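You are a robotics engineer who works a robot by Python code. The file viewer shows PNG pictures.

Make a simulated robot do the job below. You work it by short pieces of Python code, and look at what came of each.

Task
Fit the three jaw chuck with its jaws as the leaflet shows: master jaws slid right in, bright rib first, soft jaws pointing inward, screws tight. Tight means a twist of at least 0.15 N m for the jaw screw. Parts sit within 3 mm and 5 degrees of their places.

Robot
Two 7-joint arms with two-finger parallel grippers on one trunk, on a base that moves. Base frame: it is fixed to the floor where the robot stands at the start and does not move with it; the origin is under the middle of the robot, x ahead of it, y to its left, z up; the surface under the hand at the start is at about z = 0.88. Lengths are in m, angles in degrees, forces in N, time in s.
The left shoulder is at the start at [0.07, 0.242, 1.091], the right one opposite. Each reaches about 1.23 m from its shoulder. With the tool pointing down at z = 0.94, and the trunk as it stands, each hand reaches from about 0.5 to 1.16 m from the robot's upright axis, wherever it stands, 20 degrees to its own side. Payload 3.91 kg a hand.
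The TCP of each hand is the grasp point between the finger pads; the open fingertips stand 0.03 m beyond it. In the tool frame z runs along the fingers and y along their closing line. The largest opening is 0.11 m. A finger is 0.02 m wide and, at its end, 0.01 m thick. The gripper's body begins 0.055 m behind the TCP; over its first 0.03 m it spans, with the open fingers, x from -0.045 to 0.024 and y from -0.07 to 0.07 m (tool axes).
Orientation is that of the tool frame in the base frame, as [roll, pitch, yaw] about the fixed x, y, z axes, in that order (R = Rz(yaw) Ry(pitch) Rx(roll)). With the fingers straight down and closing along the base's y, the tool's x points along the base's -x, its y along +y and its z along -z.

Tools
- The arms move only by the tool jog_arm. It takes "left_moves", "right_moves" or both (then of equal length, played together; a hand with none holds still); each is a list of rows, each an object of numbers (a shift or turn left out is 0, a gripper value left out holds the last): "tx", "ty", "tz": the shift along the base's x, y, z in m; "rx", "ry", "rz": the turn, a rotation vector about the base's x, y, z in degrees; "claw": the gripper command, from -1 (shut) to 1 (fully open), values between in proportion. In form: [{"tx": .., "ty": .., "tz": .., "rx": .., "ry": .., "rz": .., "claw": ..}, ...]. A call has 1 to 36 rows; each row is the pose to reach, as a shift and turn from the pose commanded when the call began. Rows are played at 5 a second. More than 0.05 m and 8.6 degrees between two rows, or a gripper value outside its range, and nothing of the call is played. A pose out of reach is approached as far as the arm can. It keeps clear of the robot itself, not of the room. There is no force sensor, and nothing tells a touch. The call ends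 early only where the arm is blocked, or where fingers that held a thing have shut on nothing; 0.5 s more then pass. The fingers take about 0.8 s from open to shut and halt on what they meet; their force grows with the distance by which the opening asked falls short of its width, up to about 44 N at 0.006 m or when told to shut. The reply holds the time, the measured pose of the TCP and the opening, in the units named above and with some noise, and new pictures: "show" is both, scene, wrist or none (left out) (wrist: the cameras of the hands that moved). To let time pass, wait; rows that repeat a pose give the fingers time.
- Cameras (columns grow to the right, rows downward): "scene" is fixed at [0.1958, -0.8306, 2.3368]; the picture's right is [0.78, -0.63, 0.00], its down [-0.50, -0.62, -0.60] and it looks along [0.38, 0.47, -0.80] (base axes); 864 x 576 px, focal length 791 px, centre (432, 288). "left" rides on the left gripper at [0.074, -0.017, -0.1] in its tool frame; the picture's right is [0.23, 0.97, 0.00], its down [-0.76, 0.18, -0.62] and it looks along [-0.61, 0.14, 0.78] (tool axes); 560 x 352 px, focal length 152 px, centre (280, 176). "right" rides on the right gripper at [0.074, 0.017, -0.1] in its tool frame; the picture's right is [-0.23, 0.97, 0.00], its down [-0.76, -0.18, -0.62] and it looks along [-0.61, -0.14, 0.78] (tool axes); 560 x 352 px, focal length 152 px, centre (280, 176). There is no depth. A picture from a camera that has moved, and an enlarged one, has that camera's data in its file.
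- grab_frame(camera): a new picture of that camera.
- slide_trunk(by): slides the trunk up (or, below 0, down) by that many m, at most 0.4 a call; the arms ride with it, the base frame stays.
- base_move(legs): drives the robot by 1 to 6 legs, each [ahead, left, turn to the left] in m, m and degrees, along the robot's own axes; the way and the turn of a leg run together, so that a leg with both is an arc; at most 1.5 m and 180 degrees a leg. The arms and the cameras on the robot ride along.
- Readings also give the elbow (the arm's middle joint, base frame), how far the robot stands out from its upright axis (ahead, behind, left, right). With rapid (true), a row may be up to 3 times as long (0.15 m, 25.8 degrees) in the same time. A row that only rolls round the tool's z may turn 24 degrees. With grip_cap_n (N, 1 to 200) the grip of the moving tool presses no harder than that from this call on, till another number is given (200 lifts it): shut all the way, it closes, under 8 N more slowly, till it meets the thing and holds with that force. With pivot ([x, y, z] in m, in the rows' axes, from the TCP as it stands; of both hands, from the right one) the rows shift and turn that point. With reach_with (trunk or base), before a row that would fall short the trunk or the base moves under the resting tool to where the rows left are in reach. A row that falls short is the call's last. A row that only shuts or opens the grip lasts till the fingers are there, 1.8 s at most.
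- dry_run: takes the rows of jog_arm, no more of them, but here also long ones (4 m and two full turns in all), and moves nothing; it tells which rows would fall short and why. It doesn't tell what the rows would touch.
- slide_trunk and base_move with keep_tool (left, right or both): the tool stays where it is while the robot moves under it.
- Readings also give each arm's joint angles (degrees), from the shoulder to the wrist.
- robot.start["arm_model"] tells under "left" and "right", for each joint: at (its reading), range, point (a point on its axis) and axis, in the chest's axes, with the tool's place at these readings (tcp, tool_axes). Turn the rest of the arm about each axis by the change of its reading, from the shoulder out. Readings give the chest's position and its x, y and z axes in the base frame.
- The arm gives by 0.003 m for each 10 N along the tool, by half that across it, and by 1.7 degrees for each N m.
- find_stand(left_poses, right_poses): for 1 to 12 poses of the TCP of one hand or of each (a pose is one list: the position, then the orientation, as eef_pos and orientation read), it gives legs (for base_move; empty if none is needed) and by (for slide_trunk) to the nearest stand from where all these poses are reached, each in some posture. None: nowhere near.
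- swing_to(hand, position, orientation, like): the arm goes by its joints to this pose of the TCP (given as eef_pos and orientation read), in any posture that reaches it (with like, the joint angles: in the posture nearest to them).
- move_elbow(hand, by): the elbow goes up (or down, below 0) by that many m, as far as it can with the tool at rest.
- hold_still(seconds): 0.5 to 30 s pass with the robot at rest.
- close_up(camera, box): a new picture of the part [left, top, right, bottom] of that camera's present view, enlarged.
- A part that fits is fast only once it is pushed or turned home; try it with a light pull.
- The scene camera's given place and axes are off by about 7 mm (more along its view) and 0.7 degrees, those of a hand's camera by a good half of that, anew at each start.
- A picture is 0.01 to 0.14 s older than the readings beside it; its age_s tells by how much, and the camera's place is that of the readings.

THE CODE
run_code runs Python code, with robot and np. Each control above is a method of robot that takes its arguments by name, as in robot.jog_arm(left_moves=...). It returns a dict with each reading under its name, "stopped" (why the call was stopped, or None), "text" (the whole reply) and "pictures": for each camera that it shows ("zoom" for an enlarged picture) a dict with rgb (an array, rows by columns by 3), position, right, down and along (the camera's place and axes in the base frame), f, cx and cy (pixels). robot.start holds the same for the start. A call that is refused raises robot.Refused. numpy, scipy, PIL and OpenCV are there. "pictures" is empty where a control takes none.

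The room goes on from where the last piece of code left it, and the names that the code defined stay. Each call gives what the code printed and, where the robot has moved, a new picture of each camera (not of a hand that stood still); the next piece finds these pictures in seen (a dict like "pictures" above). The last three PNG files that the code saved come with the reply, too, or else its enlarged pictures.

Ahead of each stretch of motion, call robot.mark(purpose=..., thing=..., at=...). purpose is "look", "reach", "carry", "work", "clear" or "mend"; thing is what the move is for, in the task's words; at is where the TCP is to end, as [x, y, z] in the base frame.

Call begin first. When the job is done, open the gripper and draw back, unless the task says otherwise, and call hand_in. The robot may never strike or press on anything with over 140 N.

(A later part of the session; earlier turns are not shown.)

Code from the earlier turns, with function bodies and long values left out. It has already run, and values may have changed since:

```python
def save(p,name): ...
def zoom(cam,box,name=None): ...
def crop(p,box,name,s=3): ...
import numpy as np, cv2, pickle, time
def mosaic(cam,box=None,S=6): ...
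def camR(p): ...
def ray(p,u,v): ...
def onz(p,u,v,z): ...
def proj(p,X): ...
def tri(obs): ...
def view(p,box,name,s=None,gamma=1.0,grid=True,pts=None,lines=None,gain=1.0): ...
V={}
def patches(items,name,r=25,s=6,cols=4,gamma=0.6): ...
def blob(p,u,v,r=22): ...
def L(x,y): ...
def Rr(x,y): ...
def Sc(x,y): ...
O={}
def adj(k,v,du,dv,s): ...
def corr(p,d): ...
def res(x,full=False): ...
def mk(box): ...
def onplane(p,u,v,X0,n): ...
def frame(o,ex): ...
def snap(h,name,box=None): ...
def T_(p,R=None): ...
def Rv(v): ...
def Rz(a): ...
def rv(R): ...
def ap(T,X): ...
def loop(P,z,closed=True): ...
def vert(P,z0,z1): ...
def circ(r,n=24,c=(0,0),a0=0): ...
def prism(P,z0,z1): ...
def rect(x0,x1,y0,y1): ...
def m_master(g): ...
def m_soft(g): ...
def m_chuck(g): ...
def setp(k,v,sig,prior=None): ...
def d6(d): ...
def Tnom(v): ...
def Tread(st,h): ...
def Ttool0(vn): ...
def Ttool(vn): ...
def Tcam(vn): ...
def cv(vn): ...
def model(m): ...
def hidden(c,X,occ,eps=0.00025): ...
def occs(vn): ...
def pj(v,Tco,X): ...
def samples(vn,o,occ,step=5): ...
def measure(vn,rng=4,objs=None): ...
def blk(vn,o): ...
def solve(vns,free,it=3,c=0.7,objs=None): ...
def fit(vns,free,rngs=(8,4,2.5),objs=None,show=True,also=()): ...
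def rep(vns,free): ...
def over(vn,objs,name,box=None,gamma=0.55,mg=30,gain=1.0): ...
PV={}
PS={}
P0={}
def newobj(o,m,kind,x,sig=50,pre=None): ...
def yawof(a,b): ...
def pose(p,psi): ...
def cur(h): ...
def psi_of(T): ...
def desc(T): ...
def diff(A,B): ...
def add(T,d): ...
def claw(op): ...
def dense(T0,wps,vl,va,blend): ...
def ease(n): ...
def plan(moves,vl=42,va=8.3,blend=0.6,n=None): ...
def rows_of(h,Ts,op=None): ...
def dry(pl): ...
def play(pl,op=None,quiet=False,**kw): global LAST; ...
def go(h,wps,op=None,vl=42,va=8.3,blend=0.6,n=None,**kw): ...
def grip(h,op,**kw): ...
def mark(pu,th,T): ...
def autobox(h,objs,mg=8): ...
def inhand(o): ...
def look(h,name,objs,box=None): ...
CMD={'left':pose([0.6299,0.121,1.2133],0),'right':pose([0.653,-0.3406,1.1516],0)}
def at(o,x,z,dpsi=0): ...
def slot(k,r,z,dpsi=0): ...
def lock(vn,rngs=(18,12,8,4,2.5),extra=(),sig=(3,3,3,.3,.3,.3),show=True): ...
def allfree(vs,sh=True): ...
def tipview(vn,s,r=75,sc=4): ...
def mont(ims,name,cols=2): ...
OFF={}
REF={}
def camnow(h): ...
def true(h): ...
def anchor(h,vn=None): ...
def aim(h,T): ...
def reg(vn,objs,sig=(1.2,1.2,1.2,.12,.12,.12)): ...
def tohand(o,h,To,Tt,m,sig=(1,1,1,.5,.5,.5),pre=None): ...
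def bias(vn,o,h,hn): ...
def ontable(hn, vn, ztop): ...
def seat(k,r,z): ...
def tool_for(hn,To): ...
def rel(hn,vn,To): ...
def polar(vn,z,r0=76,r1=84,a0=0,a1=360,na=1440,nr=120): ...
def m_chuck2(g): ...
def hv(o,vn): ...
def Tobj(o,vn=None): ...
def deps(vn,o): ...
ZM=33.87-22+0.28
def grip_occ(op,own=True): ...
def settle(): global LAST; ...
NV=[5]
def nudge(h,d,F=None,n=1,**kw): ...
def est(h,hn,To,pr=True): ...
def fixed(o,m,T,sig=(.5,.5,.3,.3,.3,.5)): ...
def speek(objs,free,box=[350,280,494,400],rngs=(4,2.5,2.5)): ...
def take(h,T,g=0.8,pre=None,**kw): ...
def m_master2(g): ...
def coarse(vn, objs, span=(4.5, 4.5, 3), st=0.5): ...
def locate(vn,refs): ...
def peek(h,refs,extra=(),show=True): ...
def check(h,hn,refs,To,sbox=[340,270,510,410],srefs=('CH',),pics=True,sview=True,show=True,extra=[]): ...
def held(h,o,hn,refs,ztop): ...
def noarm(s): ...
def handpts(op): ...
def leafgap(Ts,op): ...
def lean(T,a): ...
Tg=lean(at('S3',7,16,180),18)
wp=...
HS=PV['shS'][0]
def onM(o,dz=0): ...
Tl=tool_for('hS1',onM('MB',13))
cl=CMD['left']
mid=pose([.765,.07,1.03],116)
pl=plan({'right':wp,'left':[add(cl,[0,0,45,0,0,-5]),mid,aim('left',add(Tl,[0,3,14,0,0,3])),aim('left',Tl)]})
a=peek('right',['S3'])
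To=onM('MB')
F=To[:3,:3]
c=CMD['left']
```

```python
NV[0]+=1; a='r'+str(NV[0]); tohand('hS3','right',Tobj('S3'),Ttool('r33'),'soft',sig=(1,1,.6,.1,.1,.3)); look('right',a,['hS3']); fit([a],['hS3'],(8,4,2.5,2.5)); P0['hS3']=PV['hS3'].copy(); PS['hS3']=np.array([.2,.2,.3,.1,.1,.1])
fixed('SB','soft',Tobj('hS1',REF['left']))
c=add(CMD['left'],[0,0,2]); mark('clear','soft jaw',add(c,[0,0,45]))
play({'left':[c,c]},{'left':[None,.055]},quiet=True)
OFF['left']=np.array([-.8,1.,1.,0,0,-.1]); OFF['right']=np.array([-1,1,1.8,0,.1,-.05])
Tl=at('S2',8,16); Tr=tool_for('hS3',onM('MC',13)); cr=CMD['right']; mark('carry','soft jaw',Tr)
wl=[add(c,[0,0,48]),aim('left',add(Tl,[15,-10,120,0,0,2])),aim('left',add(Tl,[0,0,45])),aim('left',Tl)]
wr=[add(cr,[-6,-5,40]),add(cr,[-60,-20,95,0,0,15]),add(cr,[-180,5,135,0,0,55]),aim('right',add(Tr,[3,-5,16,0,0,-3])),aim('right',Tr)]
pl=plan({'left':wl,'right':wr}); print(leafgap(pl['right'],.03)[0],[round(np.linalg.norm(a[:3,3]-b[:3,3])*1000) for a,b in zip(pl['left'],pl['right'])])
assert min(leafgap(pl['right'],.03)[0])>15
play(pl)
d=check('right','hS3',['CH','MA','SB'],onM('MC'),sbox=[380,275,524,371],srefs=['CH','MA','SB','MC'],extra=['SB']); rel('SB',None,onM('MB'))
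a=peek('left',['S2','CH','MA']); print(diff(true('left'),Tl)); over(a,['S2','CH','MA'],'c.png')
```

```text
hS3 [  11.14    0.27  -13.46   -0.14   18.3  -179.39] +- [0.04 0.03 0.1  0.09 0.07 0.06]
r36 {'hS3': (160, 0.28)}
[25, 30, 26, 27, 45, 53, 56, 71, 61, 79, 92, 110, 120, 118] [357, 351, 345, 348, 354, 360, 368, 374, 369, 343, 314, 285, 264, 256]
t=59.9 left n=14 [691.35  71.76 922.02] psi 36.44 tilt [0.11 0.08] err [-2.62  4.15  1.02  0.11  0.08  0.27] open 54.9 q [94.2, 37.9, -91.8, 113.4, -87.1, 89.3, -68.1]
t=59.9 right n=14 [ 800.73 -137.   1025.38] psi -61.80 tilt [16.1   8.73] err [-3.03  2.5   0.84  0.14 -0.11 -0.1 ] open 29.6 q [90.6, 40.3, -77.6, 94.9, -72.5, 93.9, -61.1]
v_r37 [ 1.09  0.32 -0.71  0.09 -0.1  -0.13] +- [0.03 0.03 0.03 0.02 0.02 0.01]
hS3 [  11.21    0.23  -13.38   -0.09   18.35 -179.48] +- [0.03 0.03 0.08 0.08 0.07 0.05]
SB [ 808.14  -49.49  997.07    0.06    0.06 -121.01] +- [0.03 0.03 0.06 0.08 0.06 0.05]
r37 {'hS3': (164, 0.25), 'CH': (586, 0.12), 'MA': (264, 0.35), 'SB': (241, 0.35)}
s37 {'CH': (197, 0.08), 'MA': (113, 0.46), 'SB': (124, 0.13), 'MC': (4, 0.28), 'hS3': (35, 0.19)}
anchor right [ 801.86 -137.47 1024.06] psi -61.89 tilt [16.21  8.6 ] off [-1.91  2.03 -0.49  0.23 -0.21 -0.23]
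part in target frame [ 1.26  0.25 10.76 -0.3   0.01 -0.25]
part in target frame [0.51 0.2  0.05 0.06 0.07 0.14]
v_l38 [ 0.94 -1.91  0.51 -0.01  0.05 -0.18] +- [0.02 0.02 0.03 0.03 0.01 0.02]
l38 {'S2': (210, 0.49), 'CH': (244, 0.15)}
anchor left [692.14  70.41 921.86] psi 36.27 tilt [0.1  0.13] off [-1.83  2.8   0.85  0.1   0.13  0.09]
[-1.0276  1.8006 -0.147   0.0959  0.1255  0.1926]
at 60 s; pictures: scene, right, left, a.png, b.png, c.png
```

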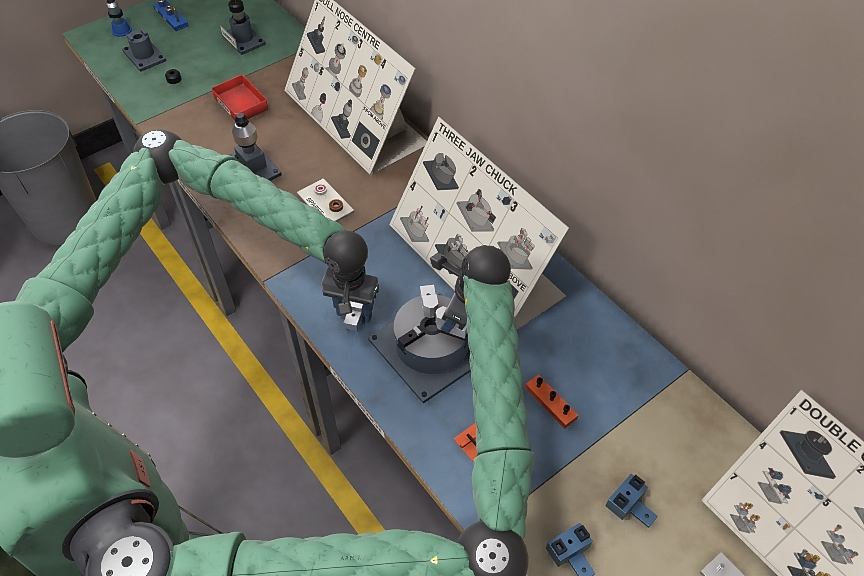

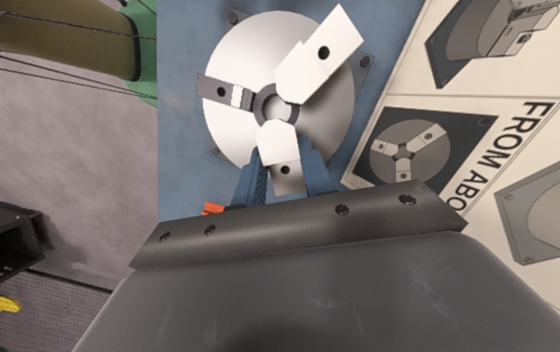

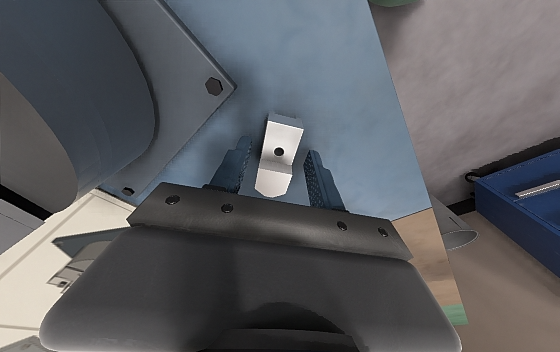

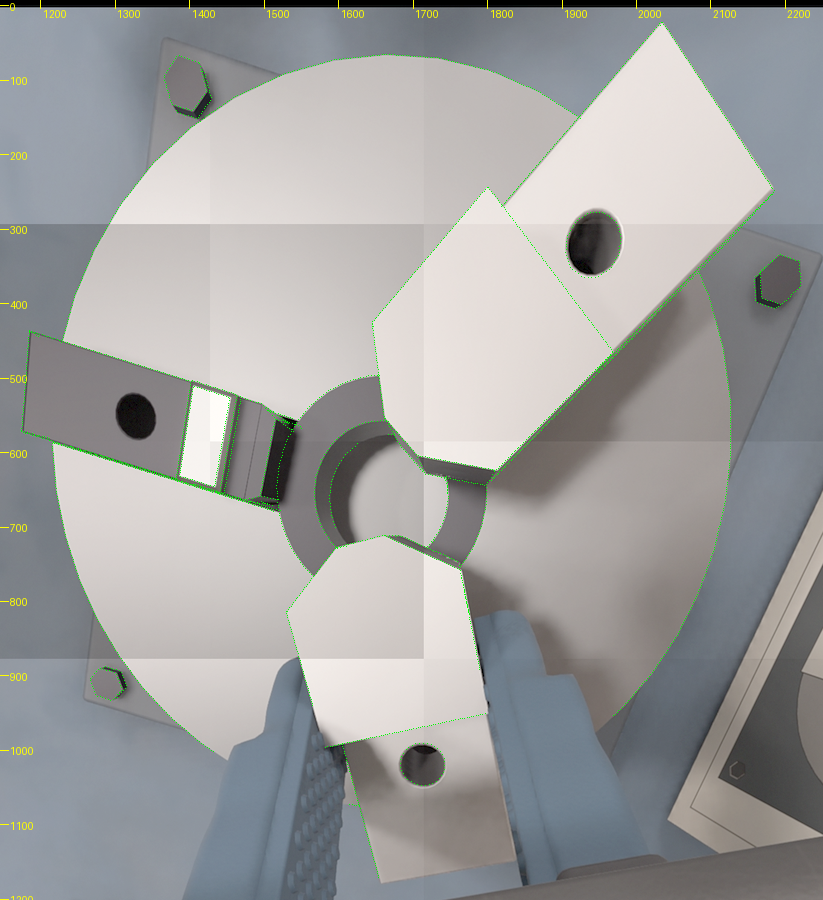

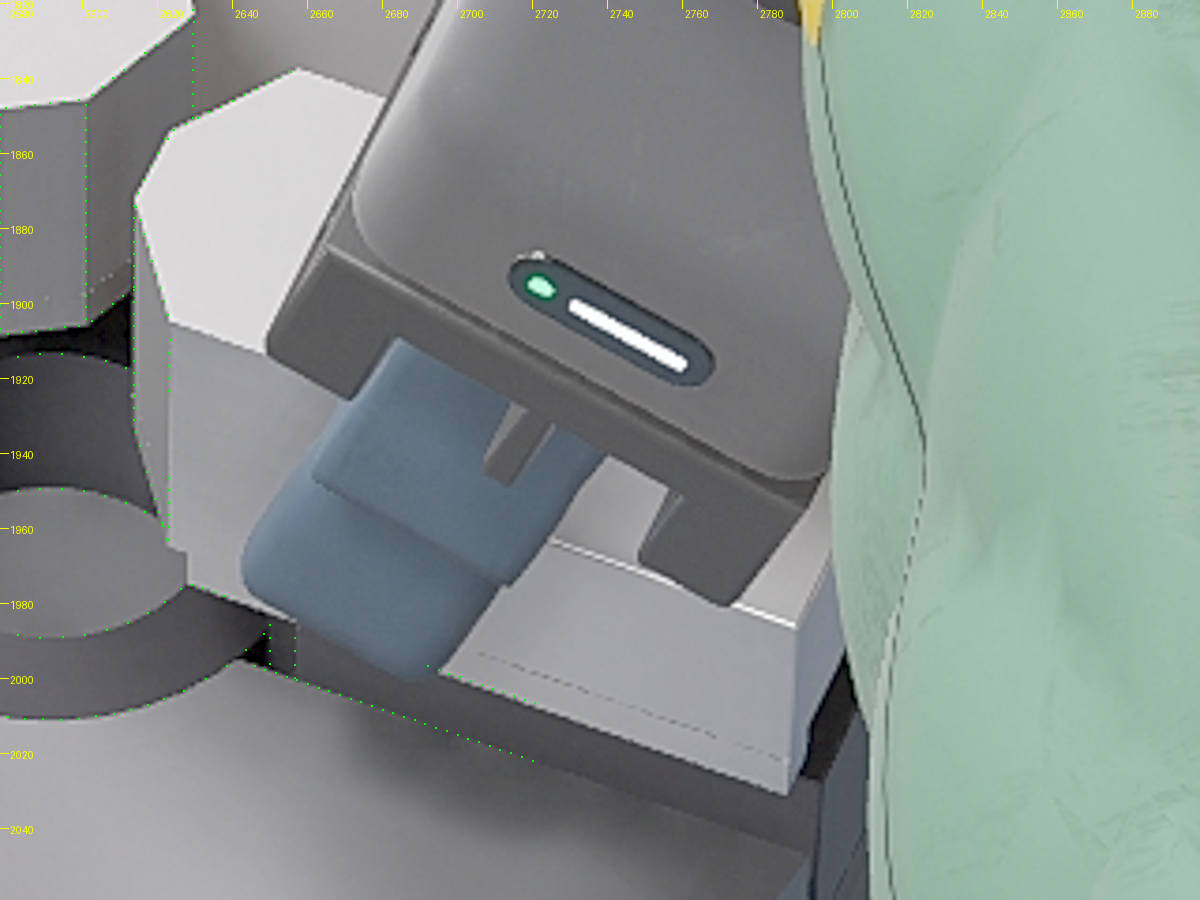

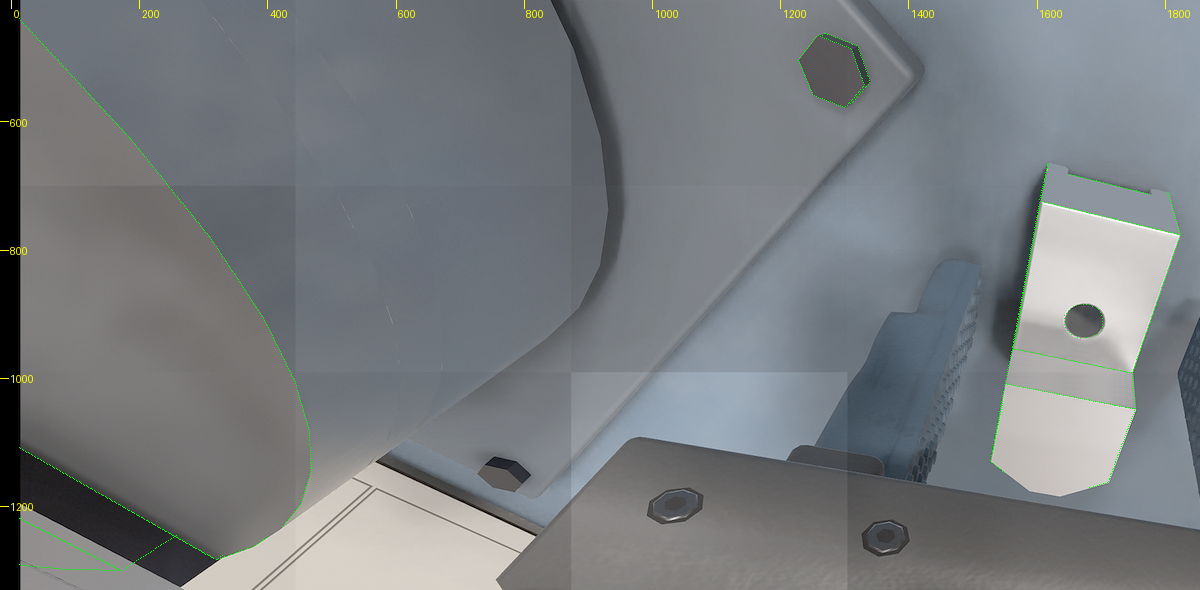

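```python
To=onM('MC'); F=To[:3,:3]; c=CMD['right']; mark('carry','soft jaw',tool_for('hS3',To))
cl=add(CMD['left'],[.8,-1.4,0,0,0,-.1]); r_=F@[.2,0,.2]
play({'right':[add(c,np.r_[F@[-.8,-.15,-1],r_]),add(c,np.r_[F@[-1.05,-.2,-3.5],r_])],'left':[cl,cl]},{'left':[.04,0]})
d=check('right','hS3',['CH','MA','SB'],To,sview=False)
a=held('left','S2','hS2',['CH'],PV['zt'][0]+PV['shS'][:2].sum()); over(a,['hS2'],'b.png',mg=60)
```

```text
t=61.5 right n=2 [ 803.41 -138.43 1021.37] psi -61.70 tilt [15.94  9.12] err [-1.04  1.9   0.33  0.1   0.06 -0.07] open 29.6 q [90.5, 40.2, -77.7, 94.5, -72.5, 94.2, -61.8]
t=61.5 left n=2 [693.15  70.58 922.38] psi 36.00 tilt [-0.05 -0.02] err [-1.61  4.37  1.38 -0.05 -0.02 -0.07] open 29.8 q [94.1, 37.8, -91.7, 113.2, -87.2, 89.2, -68.6]
v_r39 [ 0.57 -1.56 -0.14  0.   -0.18 -0.02] +- [0.02 0.02 0.02 0.01 0.01 0.01]
hS3 [  11.19    0.26  -13.32   -0.11   18.36 -179.45] +- [0.04 0.03 0.09 0.08 0.07 0.05]
r39 {'hS3': (164, 0.26), 'CH': (612, 0.13), 'MA': (264, 0.38), 'SB': (287, 0.48)}
anchor right [ 803.48 -139.82 1020.8 ] psi -61.66 tilt [15.94  8.94] off [-0.97  0.51 -0.24  0.1  -0.12 -0.09]
part in target frame [-1.59 -0.01  7.58  0.01  0.08  0.11]
v_l40 [-0.44 -2.19 -0.12  0.03  0.02 -0.06] +- [0.06 0.03 0.05 0.04 0.02 0.04]
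hS2 [ -8.1   -0.2  -15.89  -0.03   0.02   0.61] +- [0.04 0.03 0.07 0.21 0.08 0.11]
l40 {'hS2': (195, 0.31), 'CH': (223, 0.14)}
hS2 [ -7.97  -0.17 -16.15   0.02  -0.01   0.56] free fit minus that [-0.13 -0.03  0.26 -0.05  0.03  0.05]
anchor left [693.06  68.77 922.15] psi 35.94 tilt [-0.02 -0.  ] off [-1.7   2.56  1.14 -0.02 -0.   -0.13]
at 62 s; pictures: scene, right, left, a.png, b.png
```

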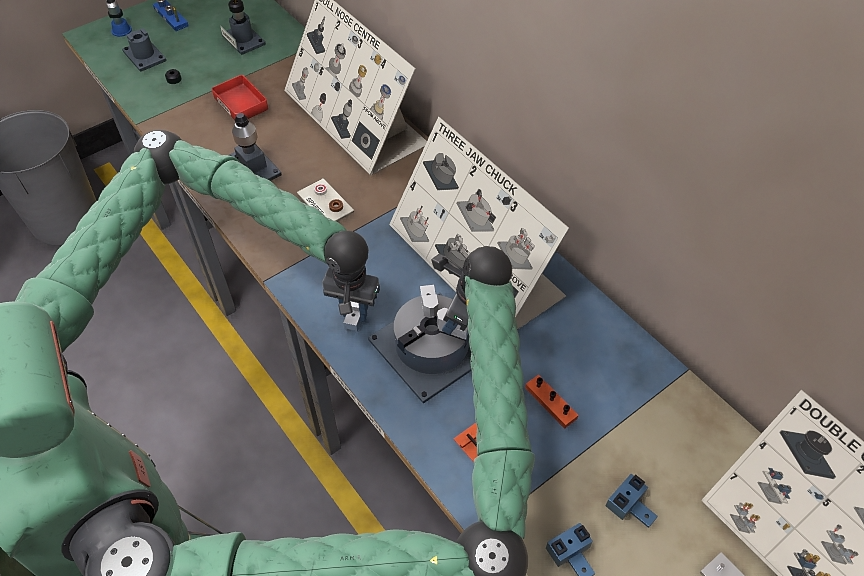

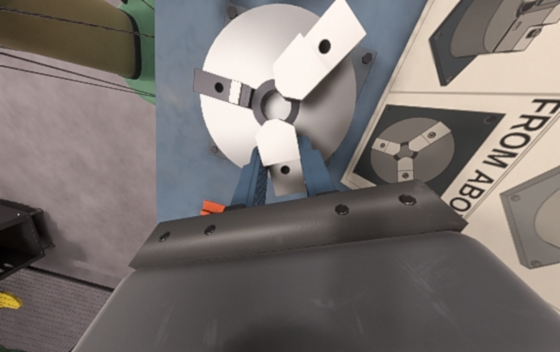

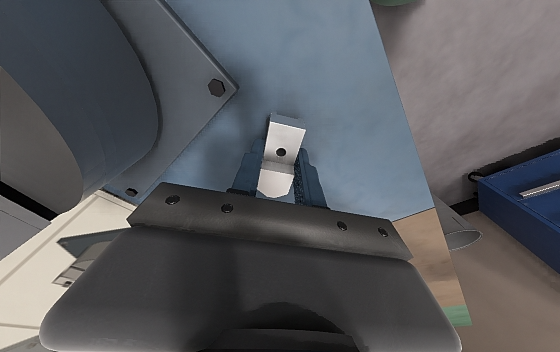

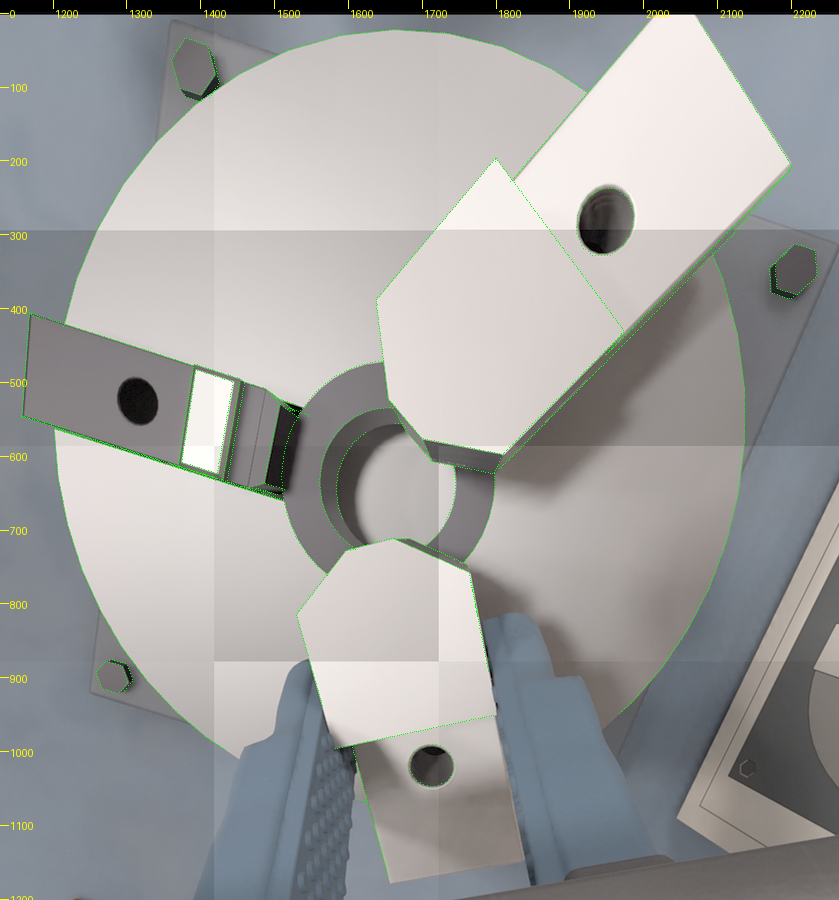

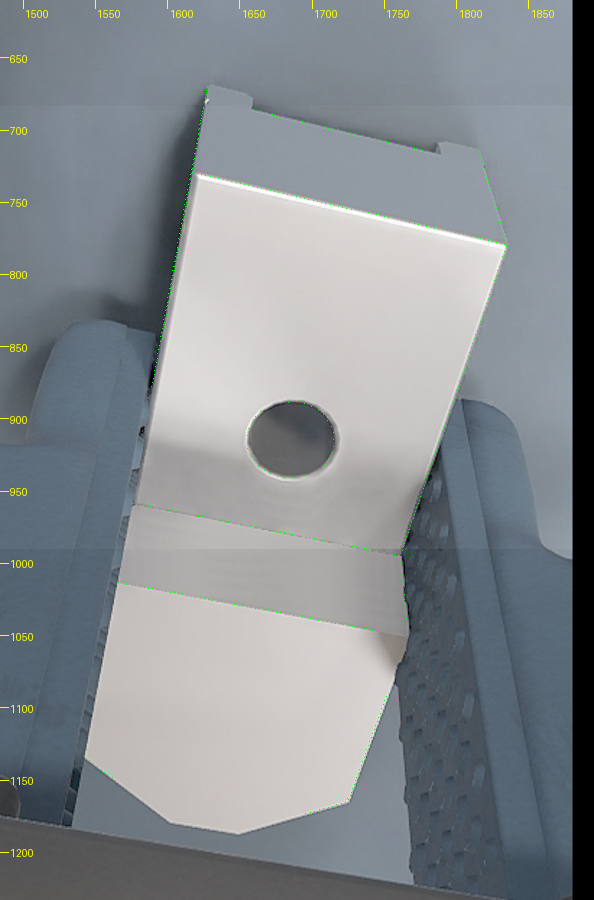

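```python
c=CMD['right']
play({'right':[add(c,F@[1.2,0,-1]),add(c,F@[1.45,0,-2.8])]})
d=check('right','hS3',['CH','MA','SB'],To,sview=False,show=False)
if abs(d[0])<.8 and abs(d[1])<.6:
    c=CMD['right']; play({'right':[add(c,F@[-.7*d[0],-.7*d[1],-z]) for z in np.linspace(0,d[2]+2.3,4)[1:]]})
    d=check('right','hS3',['CH','MA','SB'],To,sbox=[380,275,524,371],srefs=['CH','MA','SB','MC'])
```

```text
t=62.8 right n=2 [ 801.59 -137.77 1018.71] psi -61.59 tilt [15.99  8.82] err [-2.16  1.29  0.46  0.16 -0.26 -0.07] open 29.6 q [90.2, 40.4, -77.7, 94.8, -72.7, 93.9, -61.7]
anchor right [ 802.47 -138.88 1017.77] psi -61.59 tilt [16.    8.84] off [-1.28  0.18 -0.47  0.17 -0.23 -0.07]
part in target frame [-0.27  0.37  4.54 -0.13  0.08  0.13]
t=63.7 right n=3 [ 801.94 -137.29 1014.41] psi -61.43 tilt [16.09  8.86] err [-1.95  1.47  3.01  0.28 -0.26  0.07] open 29.6 q [89.9, 40.4, -77.7, 94.9, -73.0, 93.6, -62.0]
v_r42 [ 0.36 -1.86 -0.39  0.   -0.12  0.05] +- [0.02 0.01 0.02 0.01 0.01 0.01]
hS3 [  11.21    0.25  -13.4    -0.08   18.34 -179.46] +- [0.03 0.03 0.08 0.08 0.07 0.05]
r42 {'hS3': (165, 0.21), 'CH': (598, 0.14), 'MA': (273, 0.44), 'SB': (286, 0.47)}
s42 {'CH': (185, 0.07), 'MA': (114, 0.45), 'SB': (113, 0.14), 'hS3': (36, 0.12)}
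anchor right [ 802.55 -138.94 1013.44] psi -61.35 tilt [16.08  8.75] off [-1.34 -0.18  2.04  0.28 -0.38  0.12]
part in target frame [-0.35  0.28  0.13 -0.28  0.03  0.31]
at 64 s; pictures: scene, right, a.png, b.png
```

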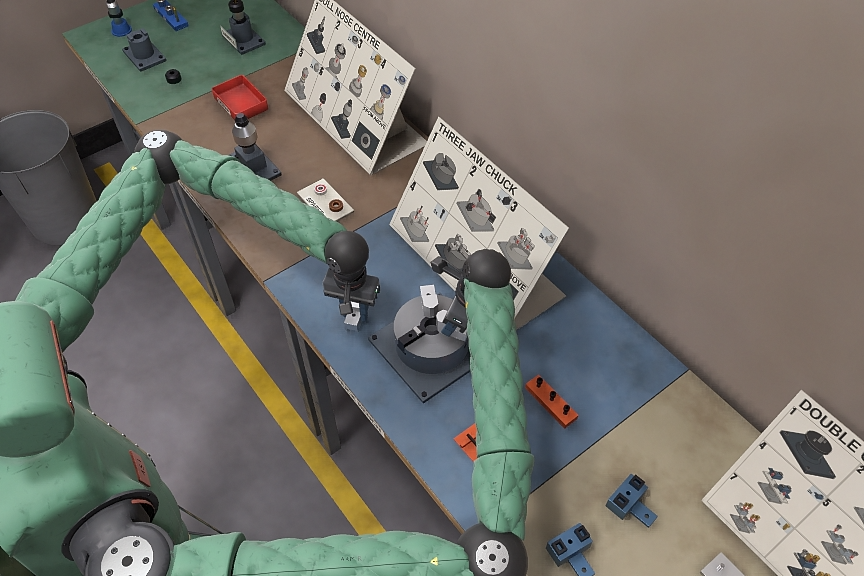

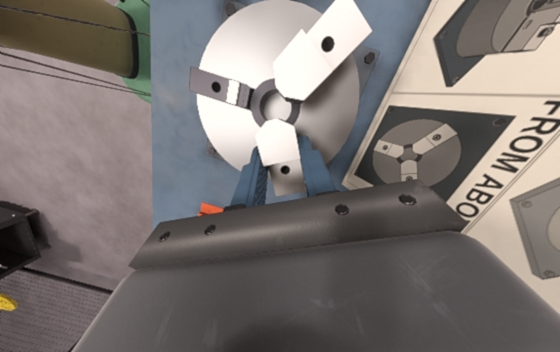

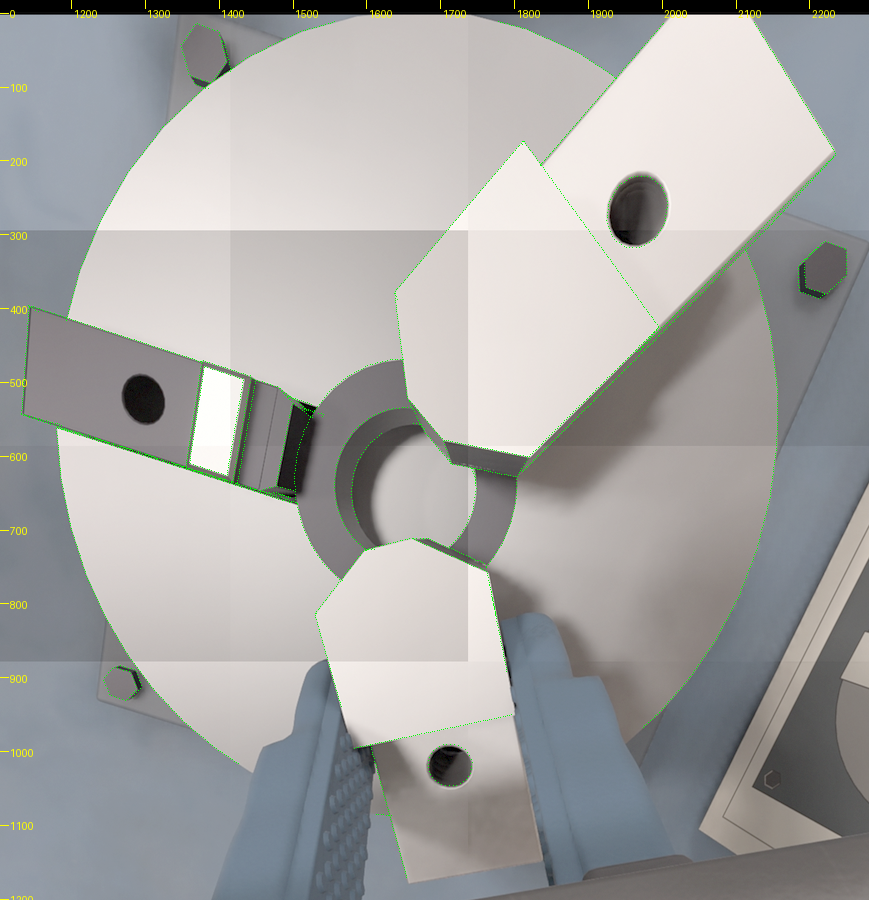

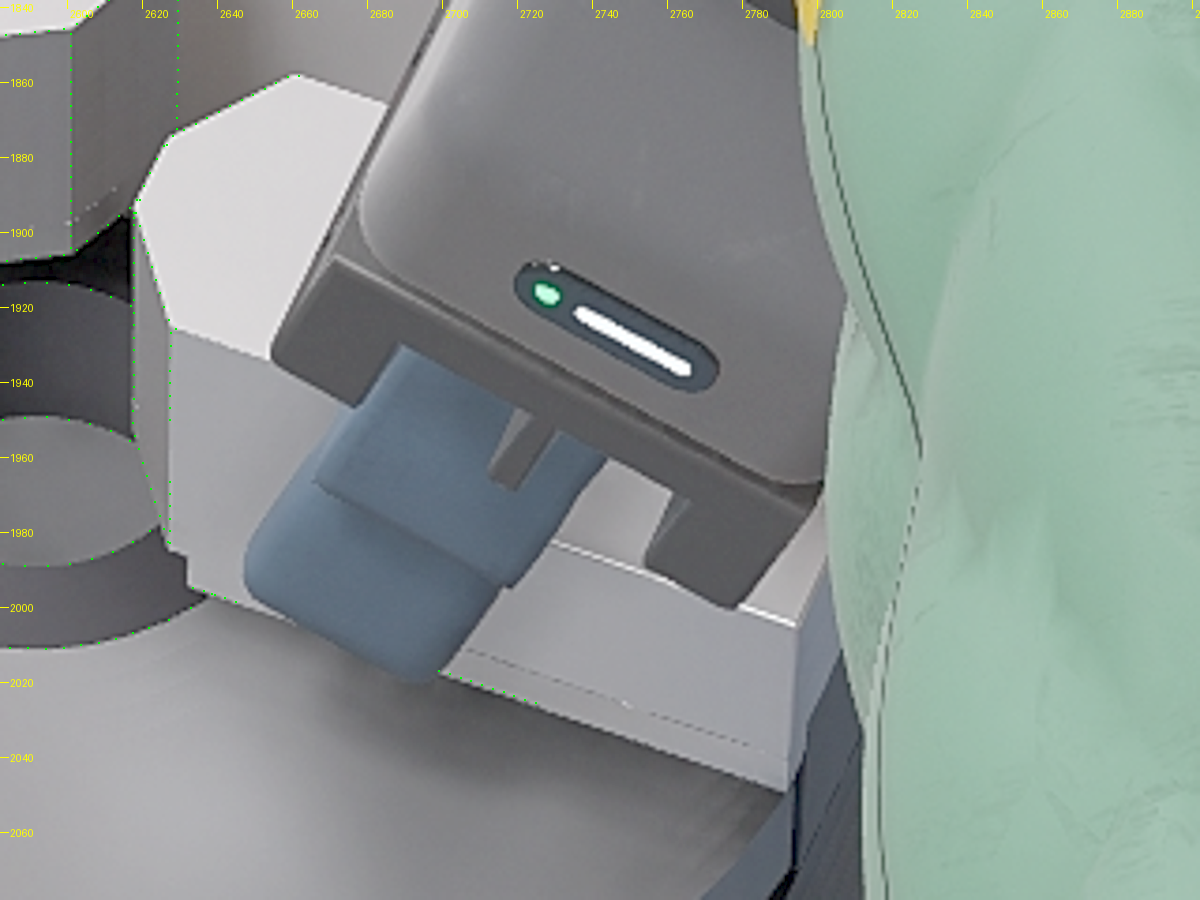

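```python
fixed('SC','soft',Tobj('hS3',REF['right']))
SCW=[tri([(cv(v),*O[k][v]) for v in O[k]])[0] for k in('sc1','sc2','sc3')]; print(SCW)
HOLD=[tri([(cv(v),*O[k][v]) for v in O[k]])[0] for k in('hold1','hold2','hold3')]; print(HOLD)
c=add(CMD['right'],[0,0,2]); mark('clear','soft jaw',add(c,[0,0,45]))
play({'right':[c,c]},{'right':[None,.05]},quiet=True)
OFF['left']=np.array([-.2,.3,2,0,.1,-.2]); OFF['right']=np.array([-1.6,.5,.8,0,0,0])
Tr=pose(SCW[0]+[0,0,.055],-61); Tl=tool_for('hS2',onM('MA',13)); cl=CMD['left']; mark('carry','soft jaw',Tl)
wr=[add(c,np.r_[F@[-12,0,45]]),aim('right',add(Tr,[-12,30,65])),aim('right',Tr)]
wl=[add(cl,[0,0,60]),add(cl,[8,-30,115,0,0,-10]),aim('left',add(Tl,[-3,8,16,0,0,2])),aim('left',Tl)]
pl=plan({'left':wl,'right':wr}); n=len(pl['left']); print(leafgap(pl['right'],.05)[0],[round(np.linalg.norm(a[:3,3]-b[:3,3])*1000) for a,b in zip(pl['left'],pl['right'])]); print(np.round([T[:3,3]*1000 for T in pl['left']]))
play(pl,{'right':[None]*4+[.03]*(n-4)})
d=check('left','hS2',['CH','MA','SB','SC'],onM('MA'),sbox=[360,275,504,371],srefs=['CH','MA','SB','SC','MC'],extra=['SC']); rel('SC',None,onM('MC'))
NV[0]+=1; ra='r'+str(NV[0]); snap('right',ra,[100,0,460,220]); view(V[ra],[1300,600,2100,1250],'c.png',gamma=.55)
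```

```text
[array([ 0.8854, -0.3175,  0.9211]), array([ 0.8847, -0.3575,  0.9211]), array([ 0.884 , -0.3974,  0.921 ])]
[array([ 0.8677, -0.2973,  0.8974]), array([ 0.8655, -0.417 ,  0.8974]), array([ 0.9039, -0.2979,  0.8974])]
[118, 125, 118, 103, 86, 79, 81, 77, 83] [253, 262, 274, 287, 294, 294, 285, 277, 276]
[[ 695.   66.  936.]
 [ 695.   66.  965.]
 [ 697.   56.  999.]
 [ 702.   37. 1027.]
 [ 709.    7. 1037.]
 [ 717.  -27. 1038.]
 [ 725.  -62. 1039.]
 [ 730.  -87. 1035.]
 [ 733.  -95. 1024.]]
t=67.4 left n=9 [ 730.39  -92.01 1025.16] psi -1.34 tilt [-0.17 -0.12] err [-2.52  2.7   0.87 -0.15 -0.03  0.05] open 29.8 q [98.8, 19.9, -86.5, 98.1, -81.6, 94.7, -102.5]
t=67.4 right n=9 [ 883.01 -318.65  977.51] psi -61.18 tilt [0.13 0.33] err [-3.96 -0.69  2.25  0.13  0.33 -0.18] open 29.6 q [92.7, 46.2, -84.6, 86.4, -88.9, 97.3, -78.7]
v_l43 [ 1.19 -1.99 -1.23  0.01  0.02 -0.19] +- [0.04 0.04 0.05 0.02 0.03 0.02]
hS2 [ -8.06  -0.16 -16.    -0.01   0.05   0.56] +- [0.03 0.03 0.06 0.09 0.06 0.06]
SC [ 805.8  -144.39  997.01    0.08    0.08  118.99] +- [0.09 0.09 0.17 0.15 0.17 0.14]
l43 {'hS2': (185, 0.28), 'CH': (292, 0.1), 'MA': (64, 1.31), 'SB': (9, 0.13), 'SC': (19, 0.08)}
s43 {'CH': (201, 0.08), 'MA': (45, 0.7), 'SC': (166, 0.25), 'MC': (25, 0.17), 'hS2': (91, 0.15)}
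anchor left [ 731.07  -93.72 1024.18] psi -1.53 tilt [-0.16 -0.1 ] off [-1.84  0.99 -0.1  -0.14 -0.01 -0.14]
part in target frame [-1.71  0.63 11.03 -0.17 -0.05  0.05]
part in target frame [-0.27  0.3  -0.06  0.08  0.08  0.16]
at 67 s; pictures: scene, right, left, a.png, b.png, c.png
```

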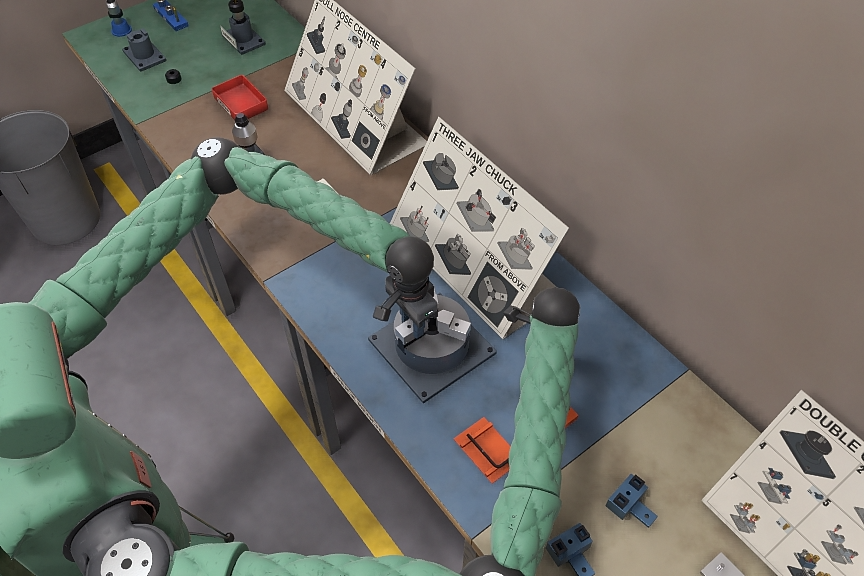

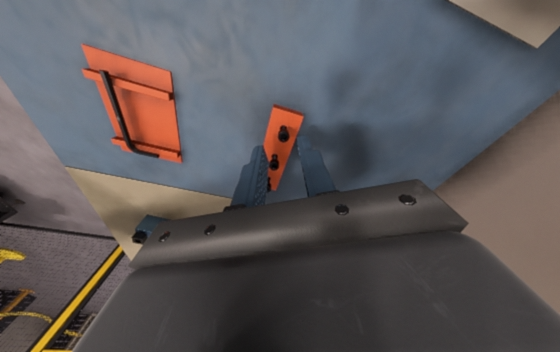

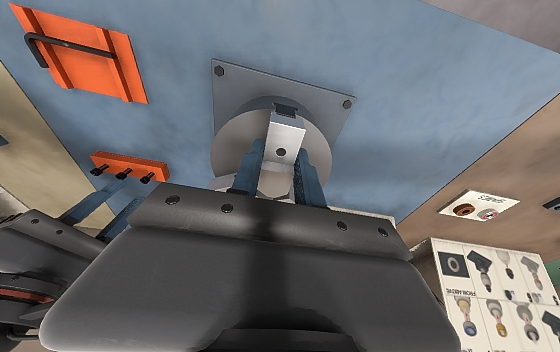

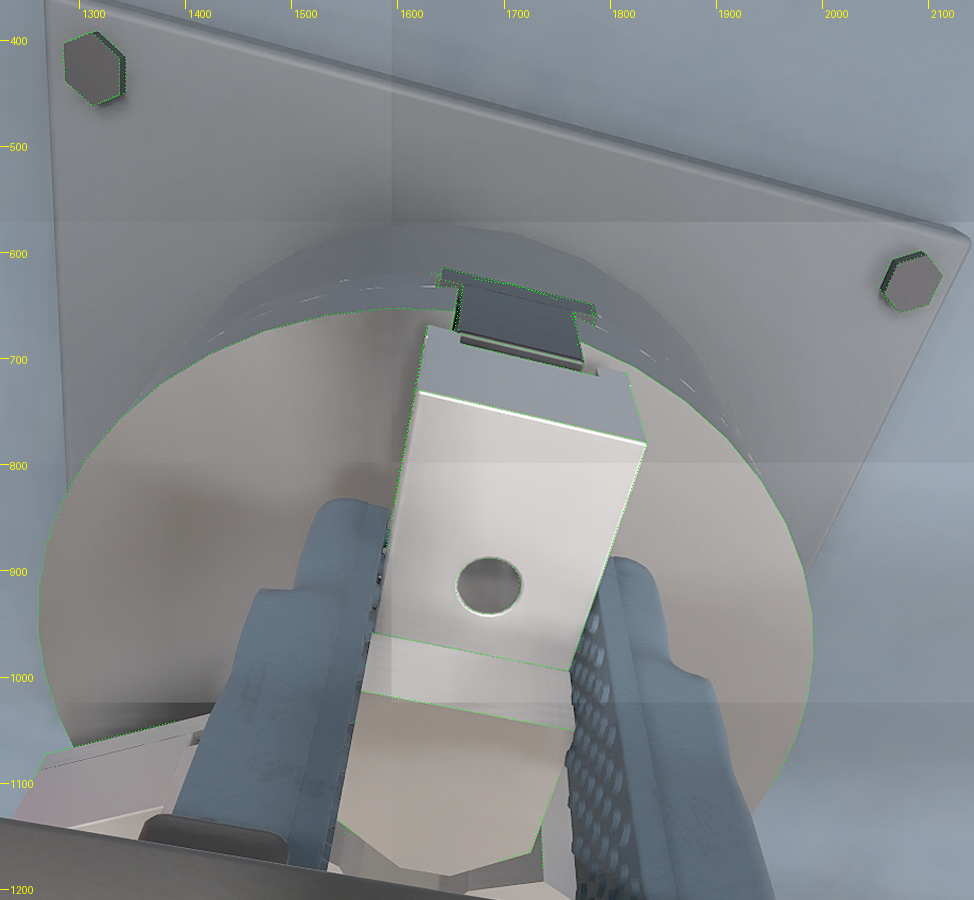

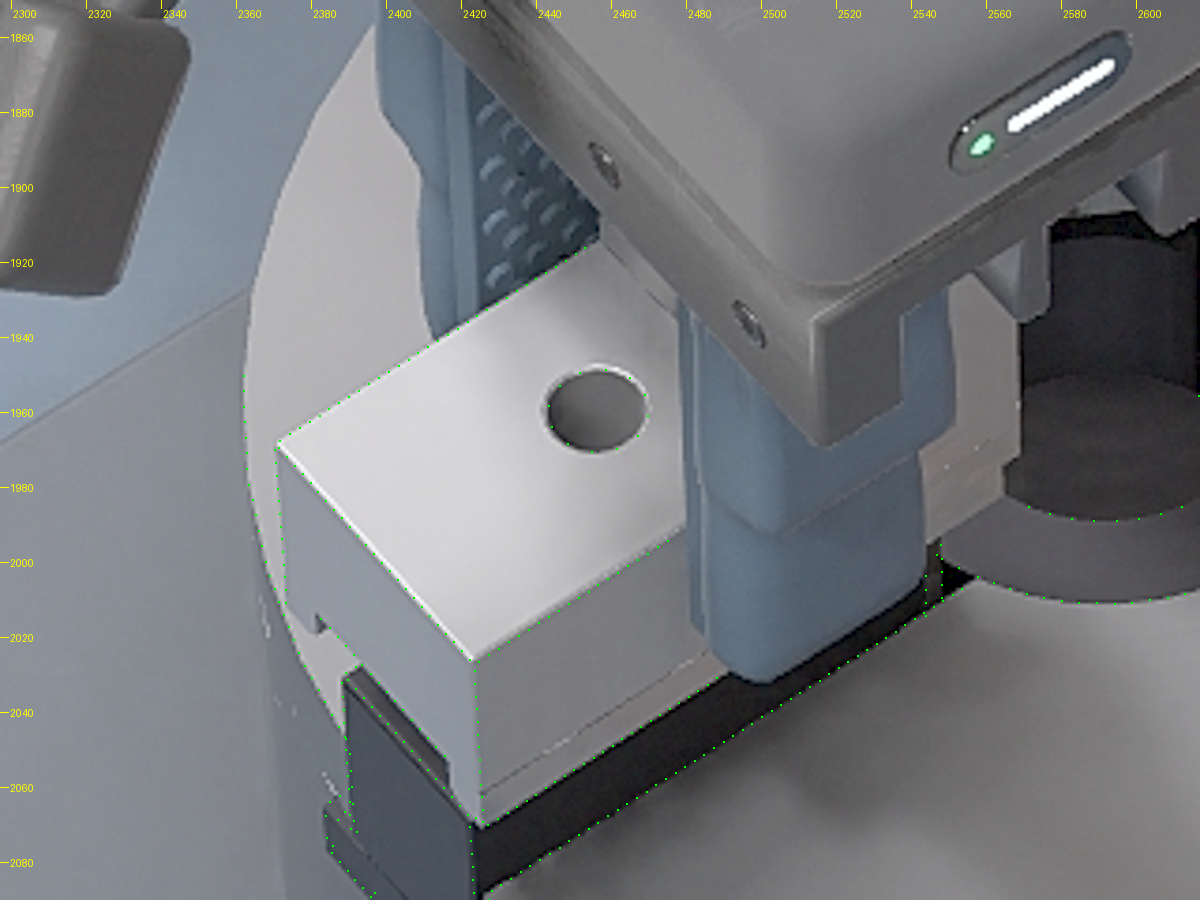

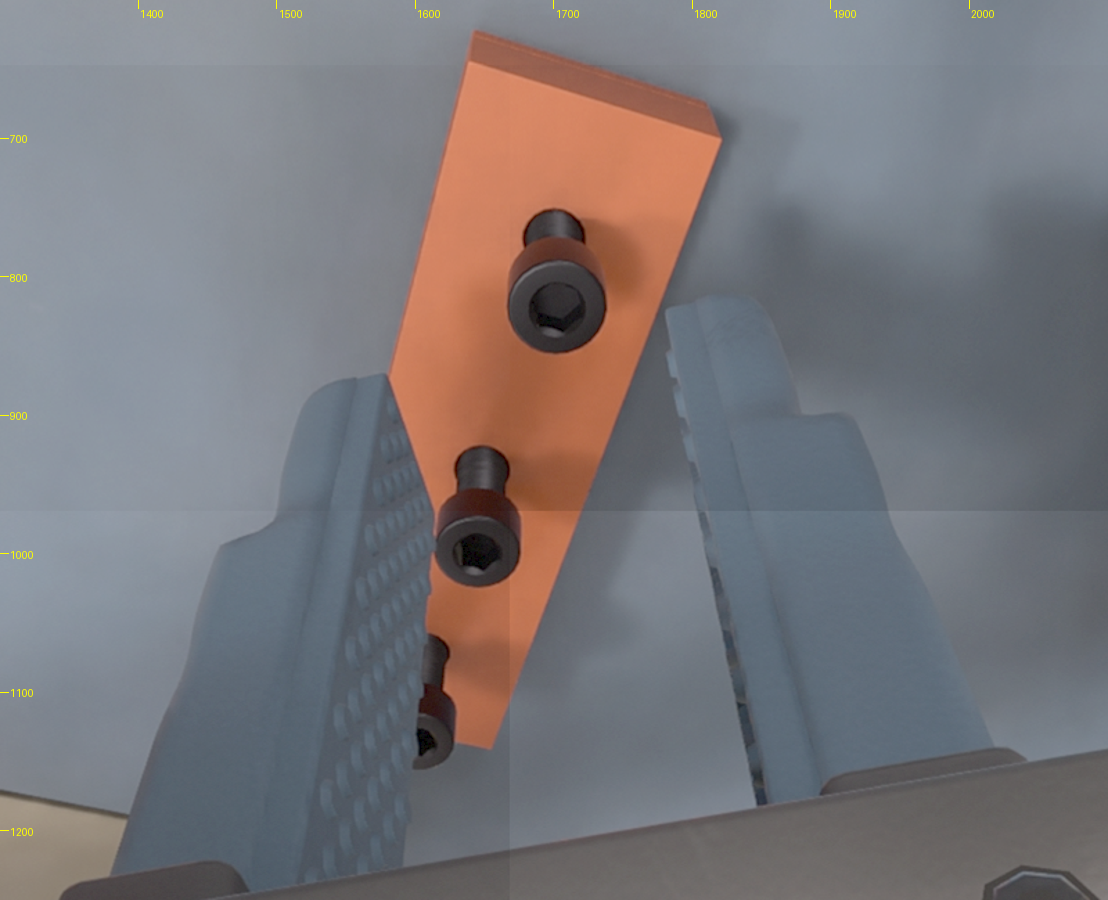

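```python
vv=['s13','l22','l32','s32','r37','l43','s43']; fit(vv,['MA']+['v_'+k for k in vv if k[0]!='s'],(3,2.5),show=False); rel('MA',None,seat(0,55,ZM))
To=onM('MA'); F=To[:3,:3]; d=rel('hS2','l43',To); c=CMD['left']; mark('carry','soft jaw',tool_for('hS2',To))
play({'left':[add(c,F@[-.6*d[0],-.6*d[1],-1]),add(c,F@[-.75*d[0],-.75*d[1],-3.5])]})
d=check('left','hS2',['CH','MA','SB','SC'],To,sview=False,show=False)
```

```text
part in target frame [ 0.06  0.35 -0.23 -0.04  0.22  0.07]
part in target frame [-1.61  0.6  11.25 -0.17 -0.03  0.01]
t=68.5 left n=2 [ 732.73  -92.94 1022.08] psi -1.28 tilt [-0.24 -0.17] err [-1.39  2.25  1.29 -0.22 -0.08  0.11] open 29.8 q [98.6, 19.8, -86.6, 97.9, -81.8, 94.6, -102.6]
anchor left [ 732.62  -94.24 1021.85] psi -1.52 tilt [-0.15 -0.08] off [-1.5   0.95  1.06 -0.13  0.01 -0.13]
part in target frame [-0.06  0.09  8.87 -0.17 -0.06  0.02]
at 69 s; pictures: scene, a.png
```

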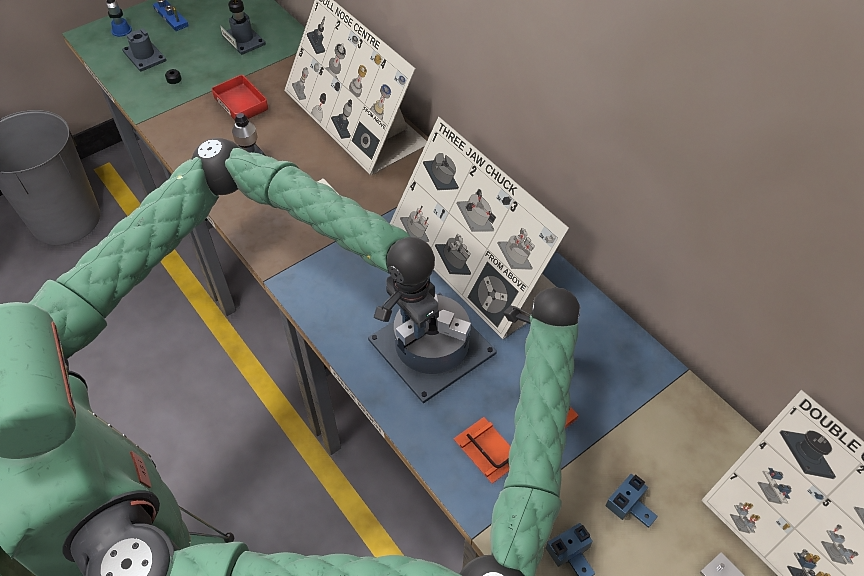

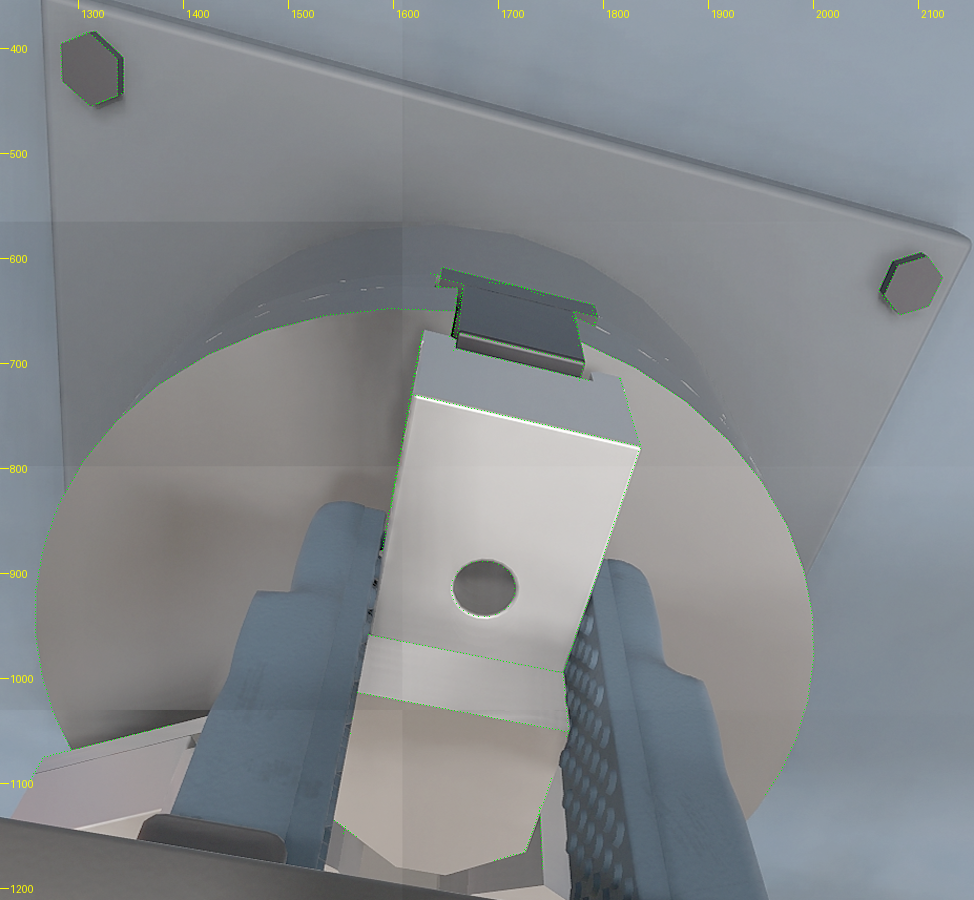

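```python
c=CMD['left']
play({'left':[add(c,F@[0,-.05,-z]) for z in(2.5,5.5,8.5,11)]})
d=check('left','hS2',['CH','MA','SB','SC'],To,sbox=[360,275,504,371],srefs=['CH','MA','SB','SC','MC'],show=False)
view(V['r44'],[1640,730,1770,870],'a.png',gamma=.6,gain=2.0)
NV[0]+=1; sk='s'+str(NV[0]); snap('scene',sk,[440,365,590,490]); view(V[sk],[2700,2480,3100,2920],'c.png',gamma=.6)
```

```text
t=69.6 left n=4 [ 732.36  -93.41 1013.23] psi -1.25 tilt [-0.28 -0.03] err [-1.76  1.83  3.45 -0.26  0.05  0.14] open 29.8 q [98.1, 19.9, -86.9, 98.1, -82.2, 94.2, -102.5]
anchor left [ 732.74  -93.91 1012.95] psi -1.47 tilt [-0.21  0.01] off [-1.38  1.32  3.17 -0.19  0.1  -0.08]
part in target frame [ 0.03  0.41  0.   -0.21  0.05  0.07]
at 70 s; pictures: scene, left, b.png, a.png, c.png
```

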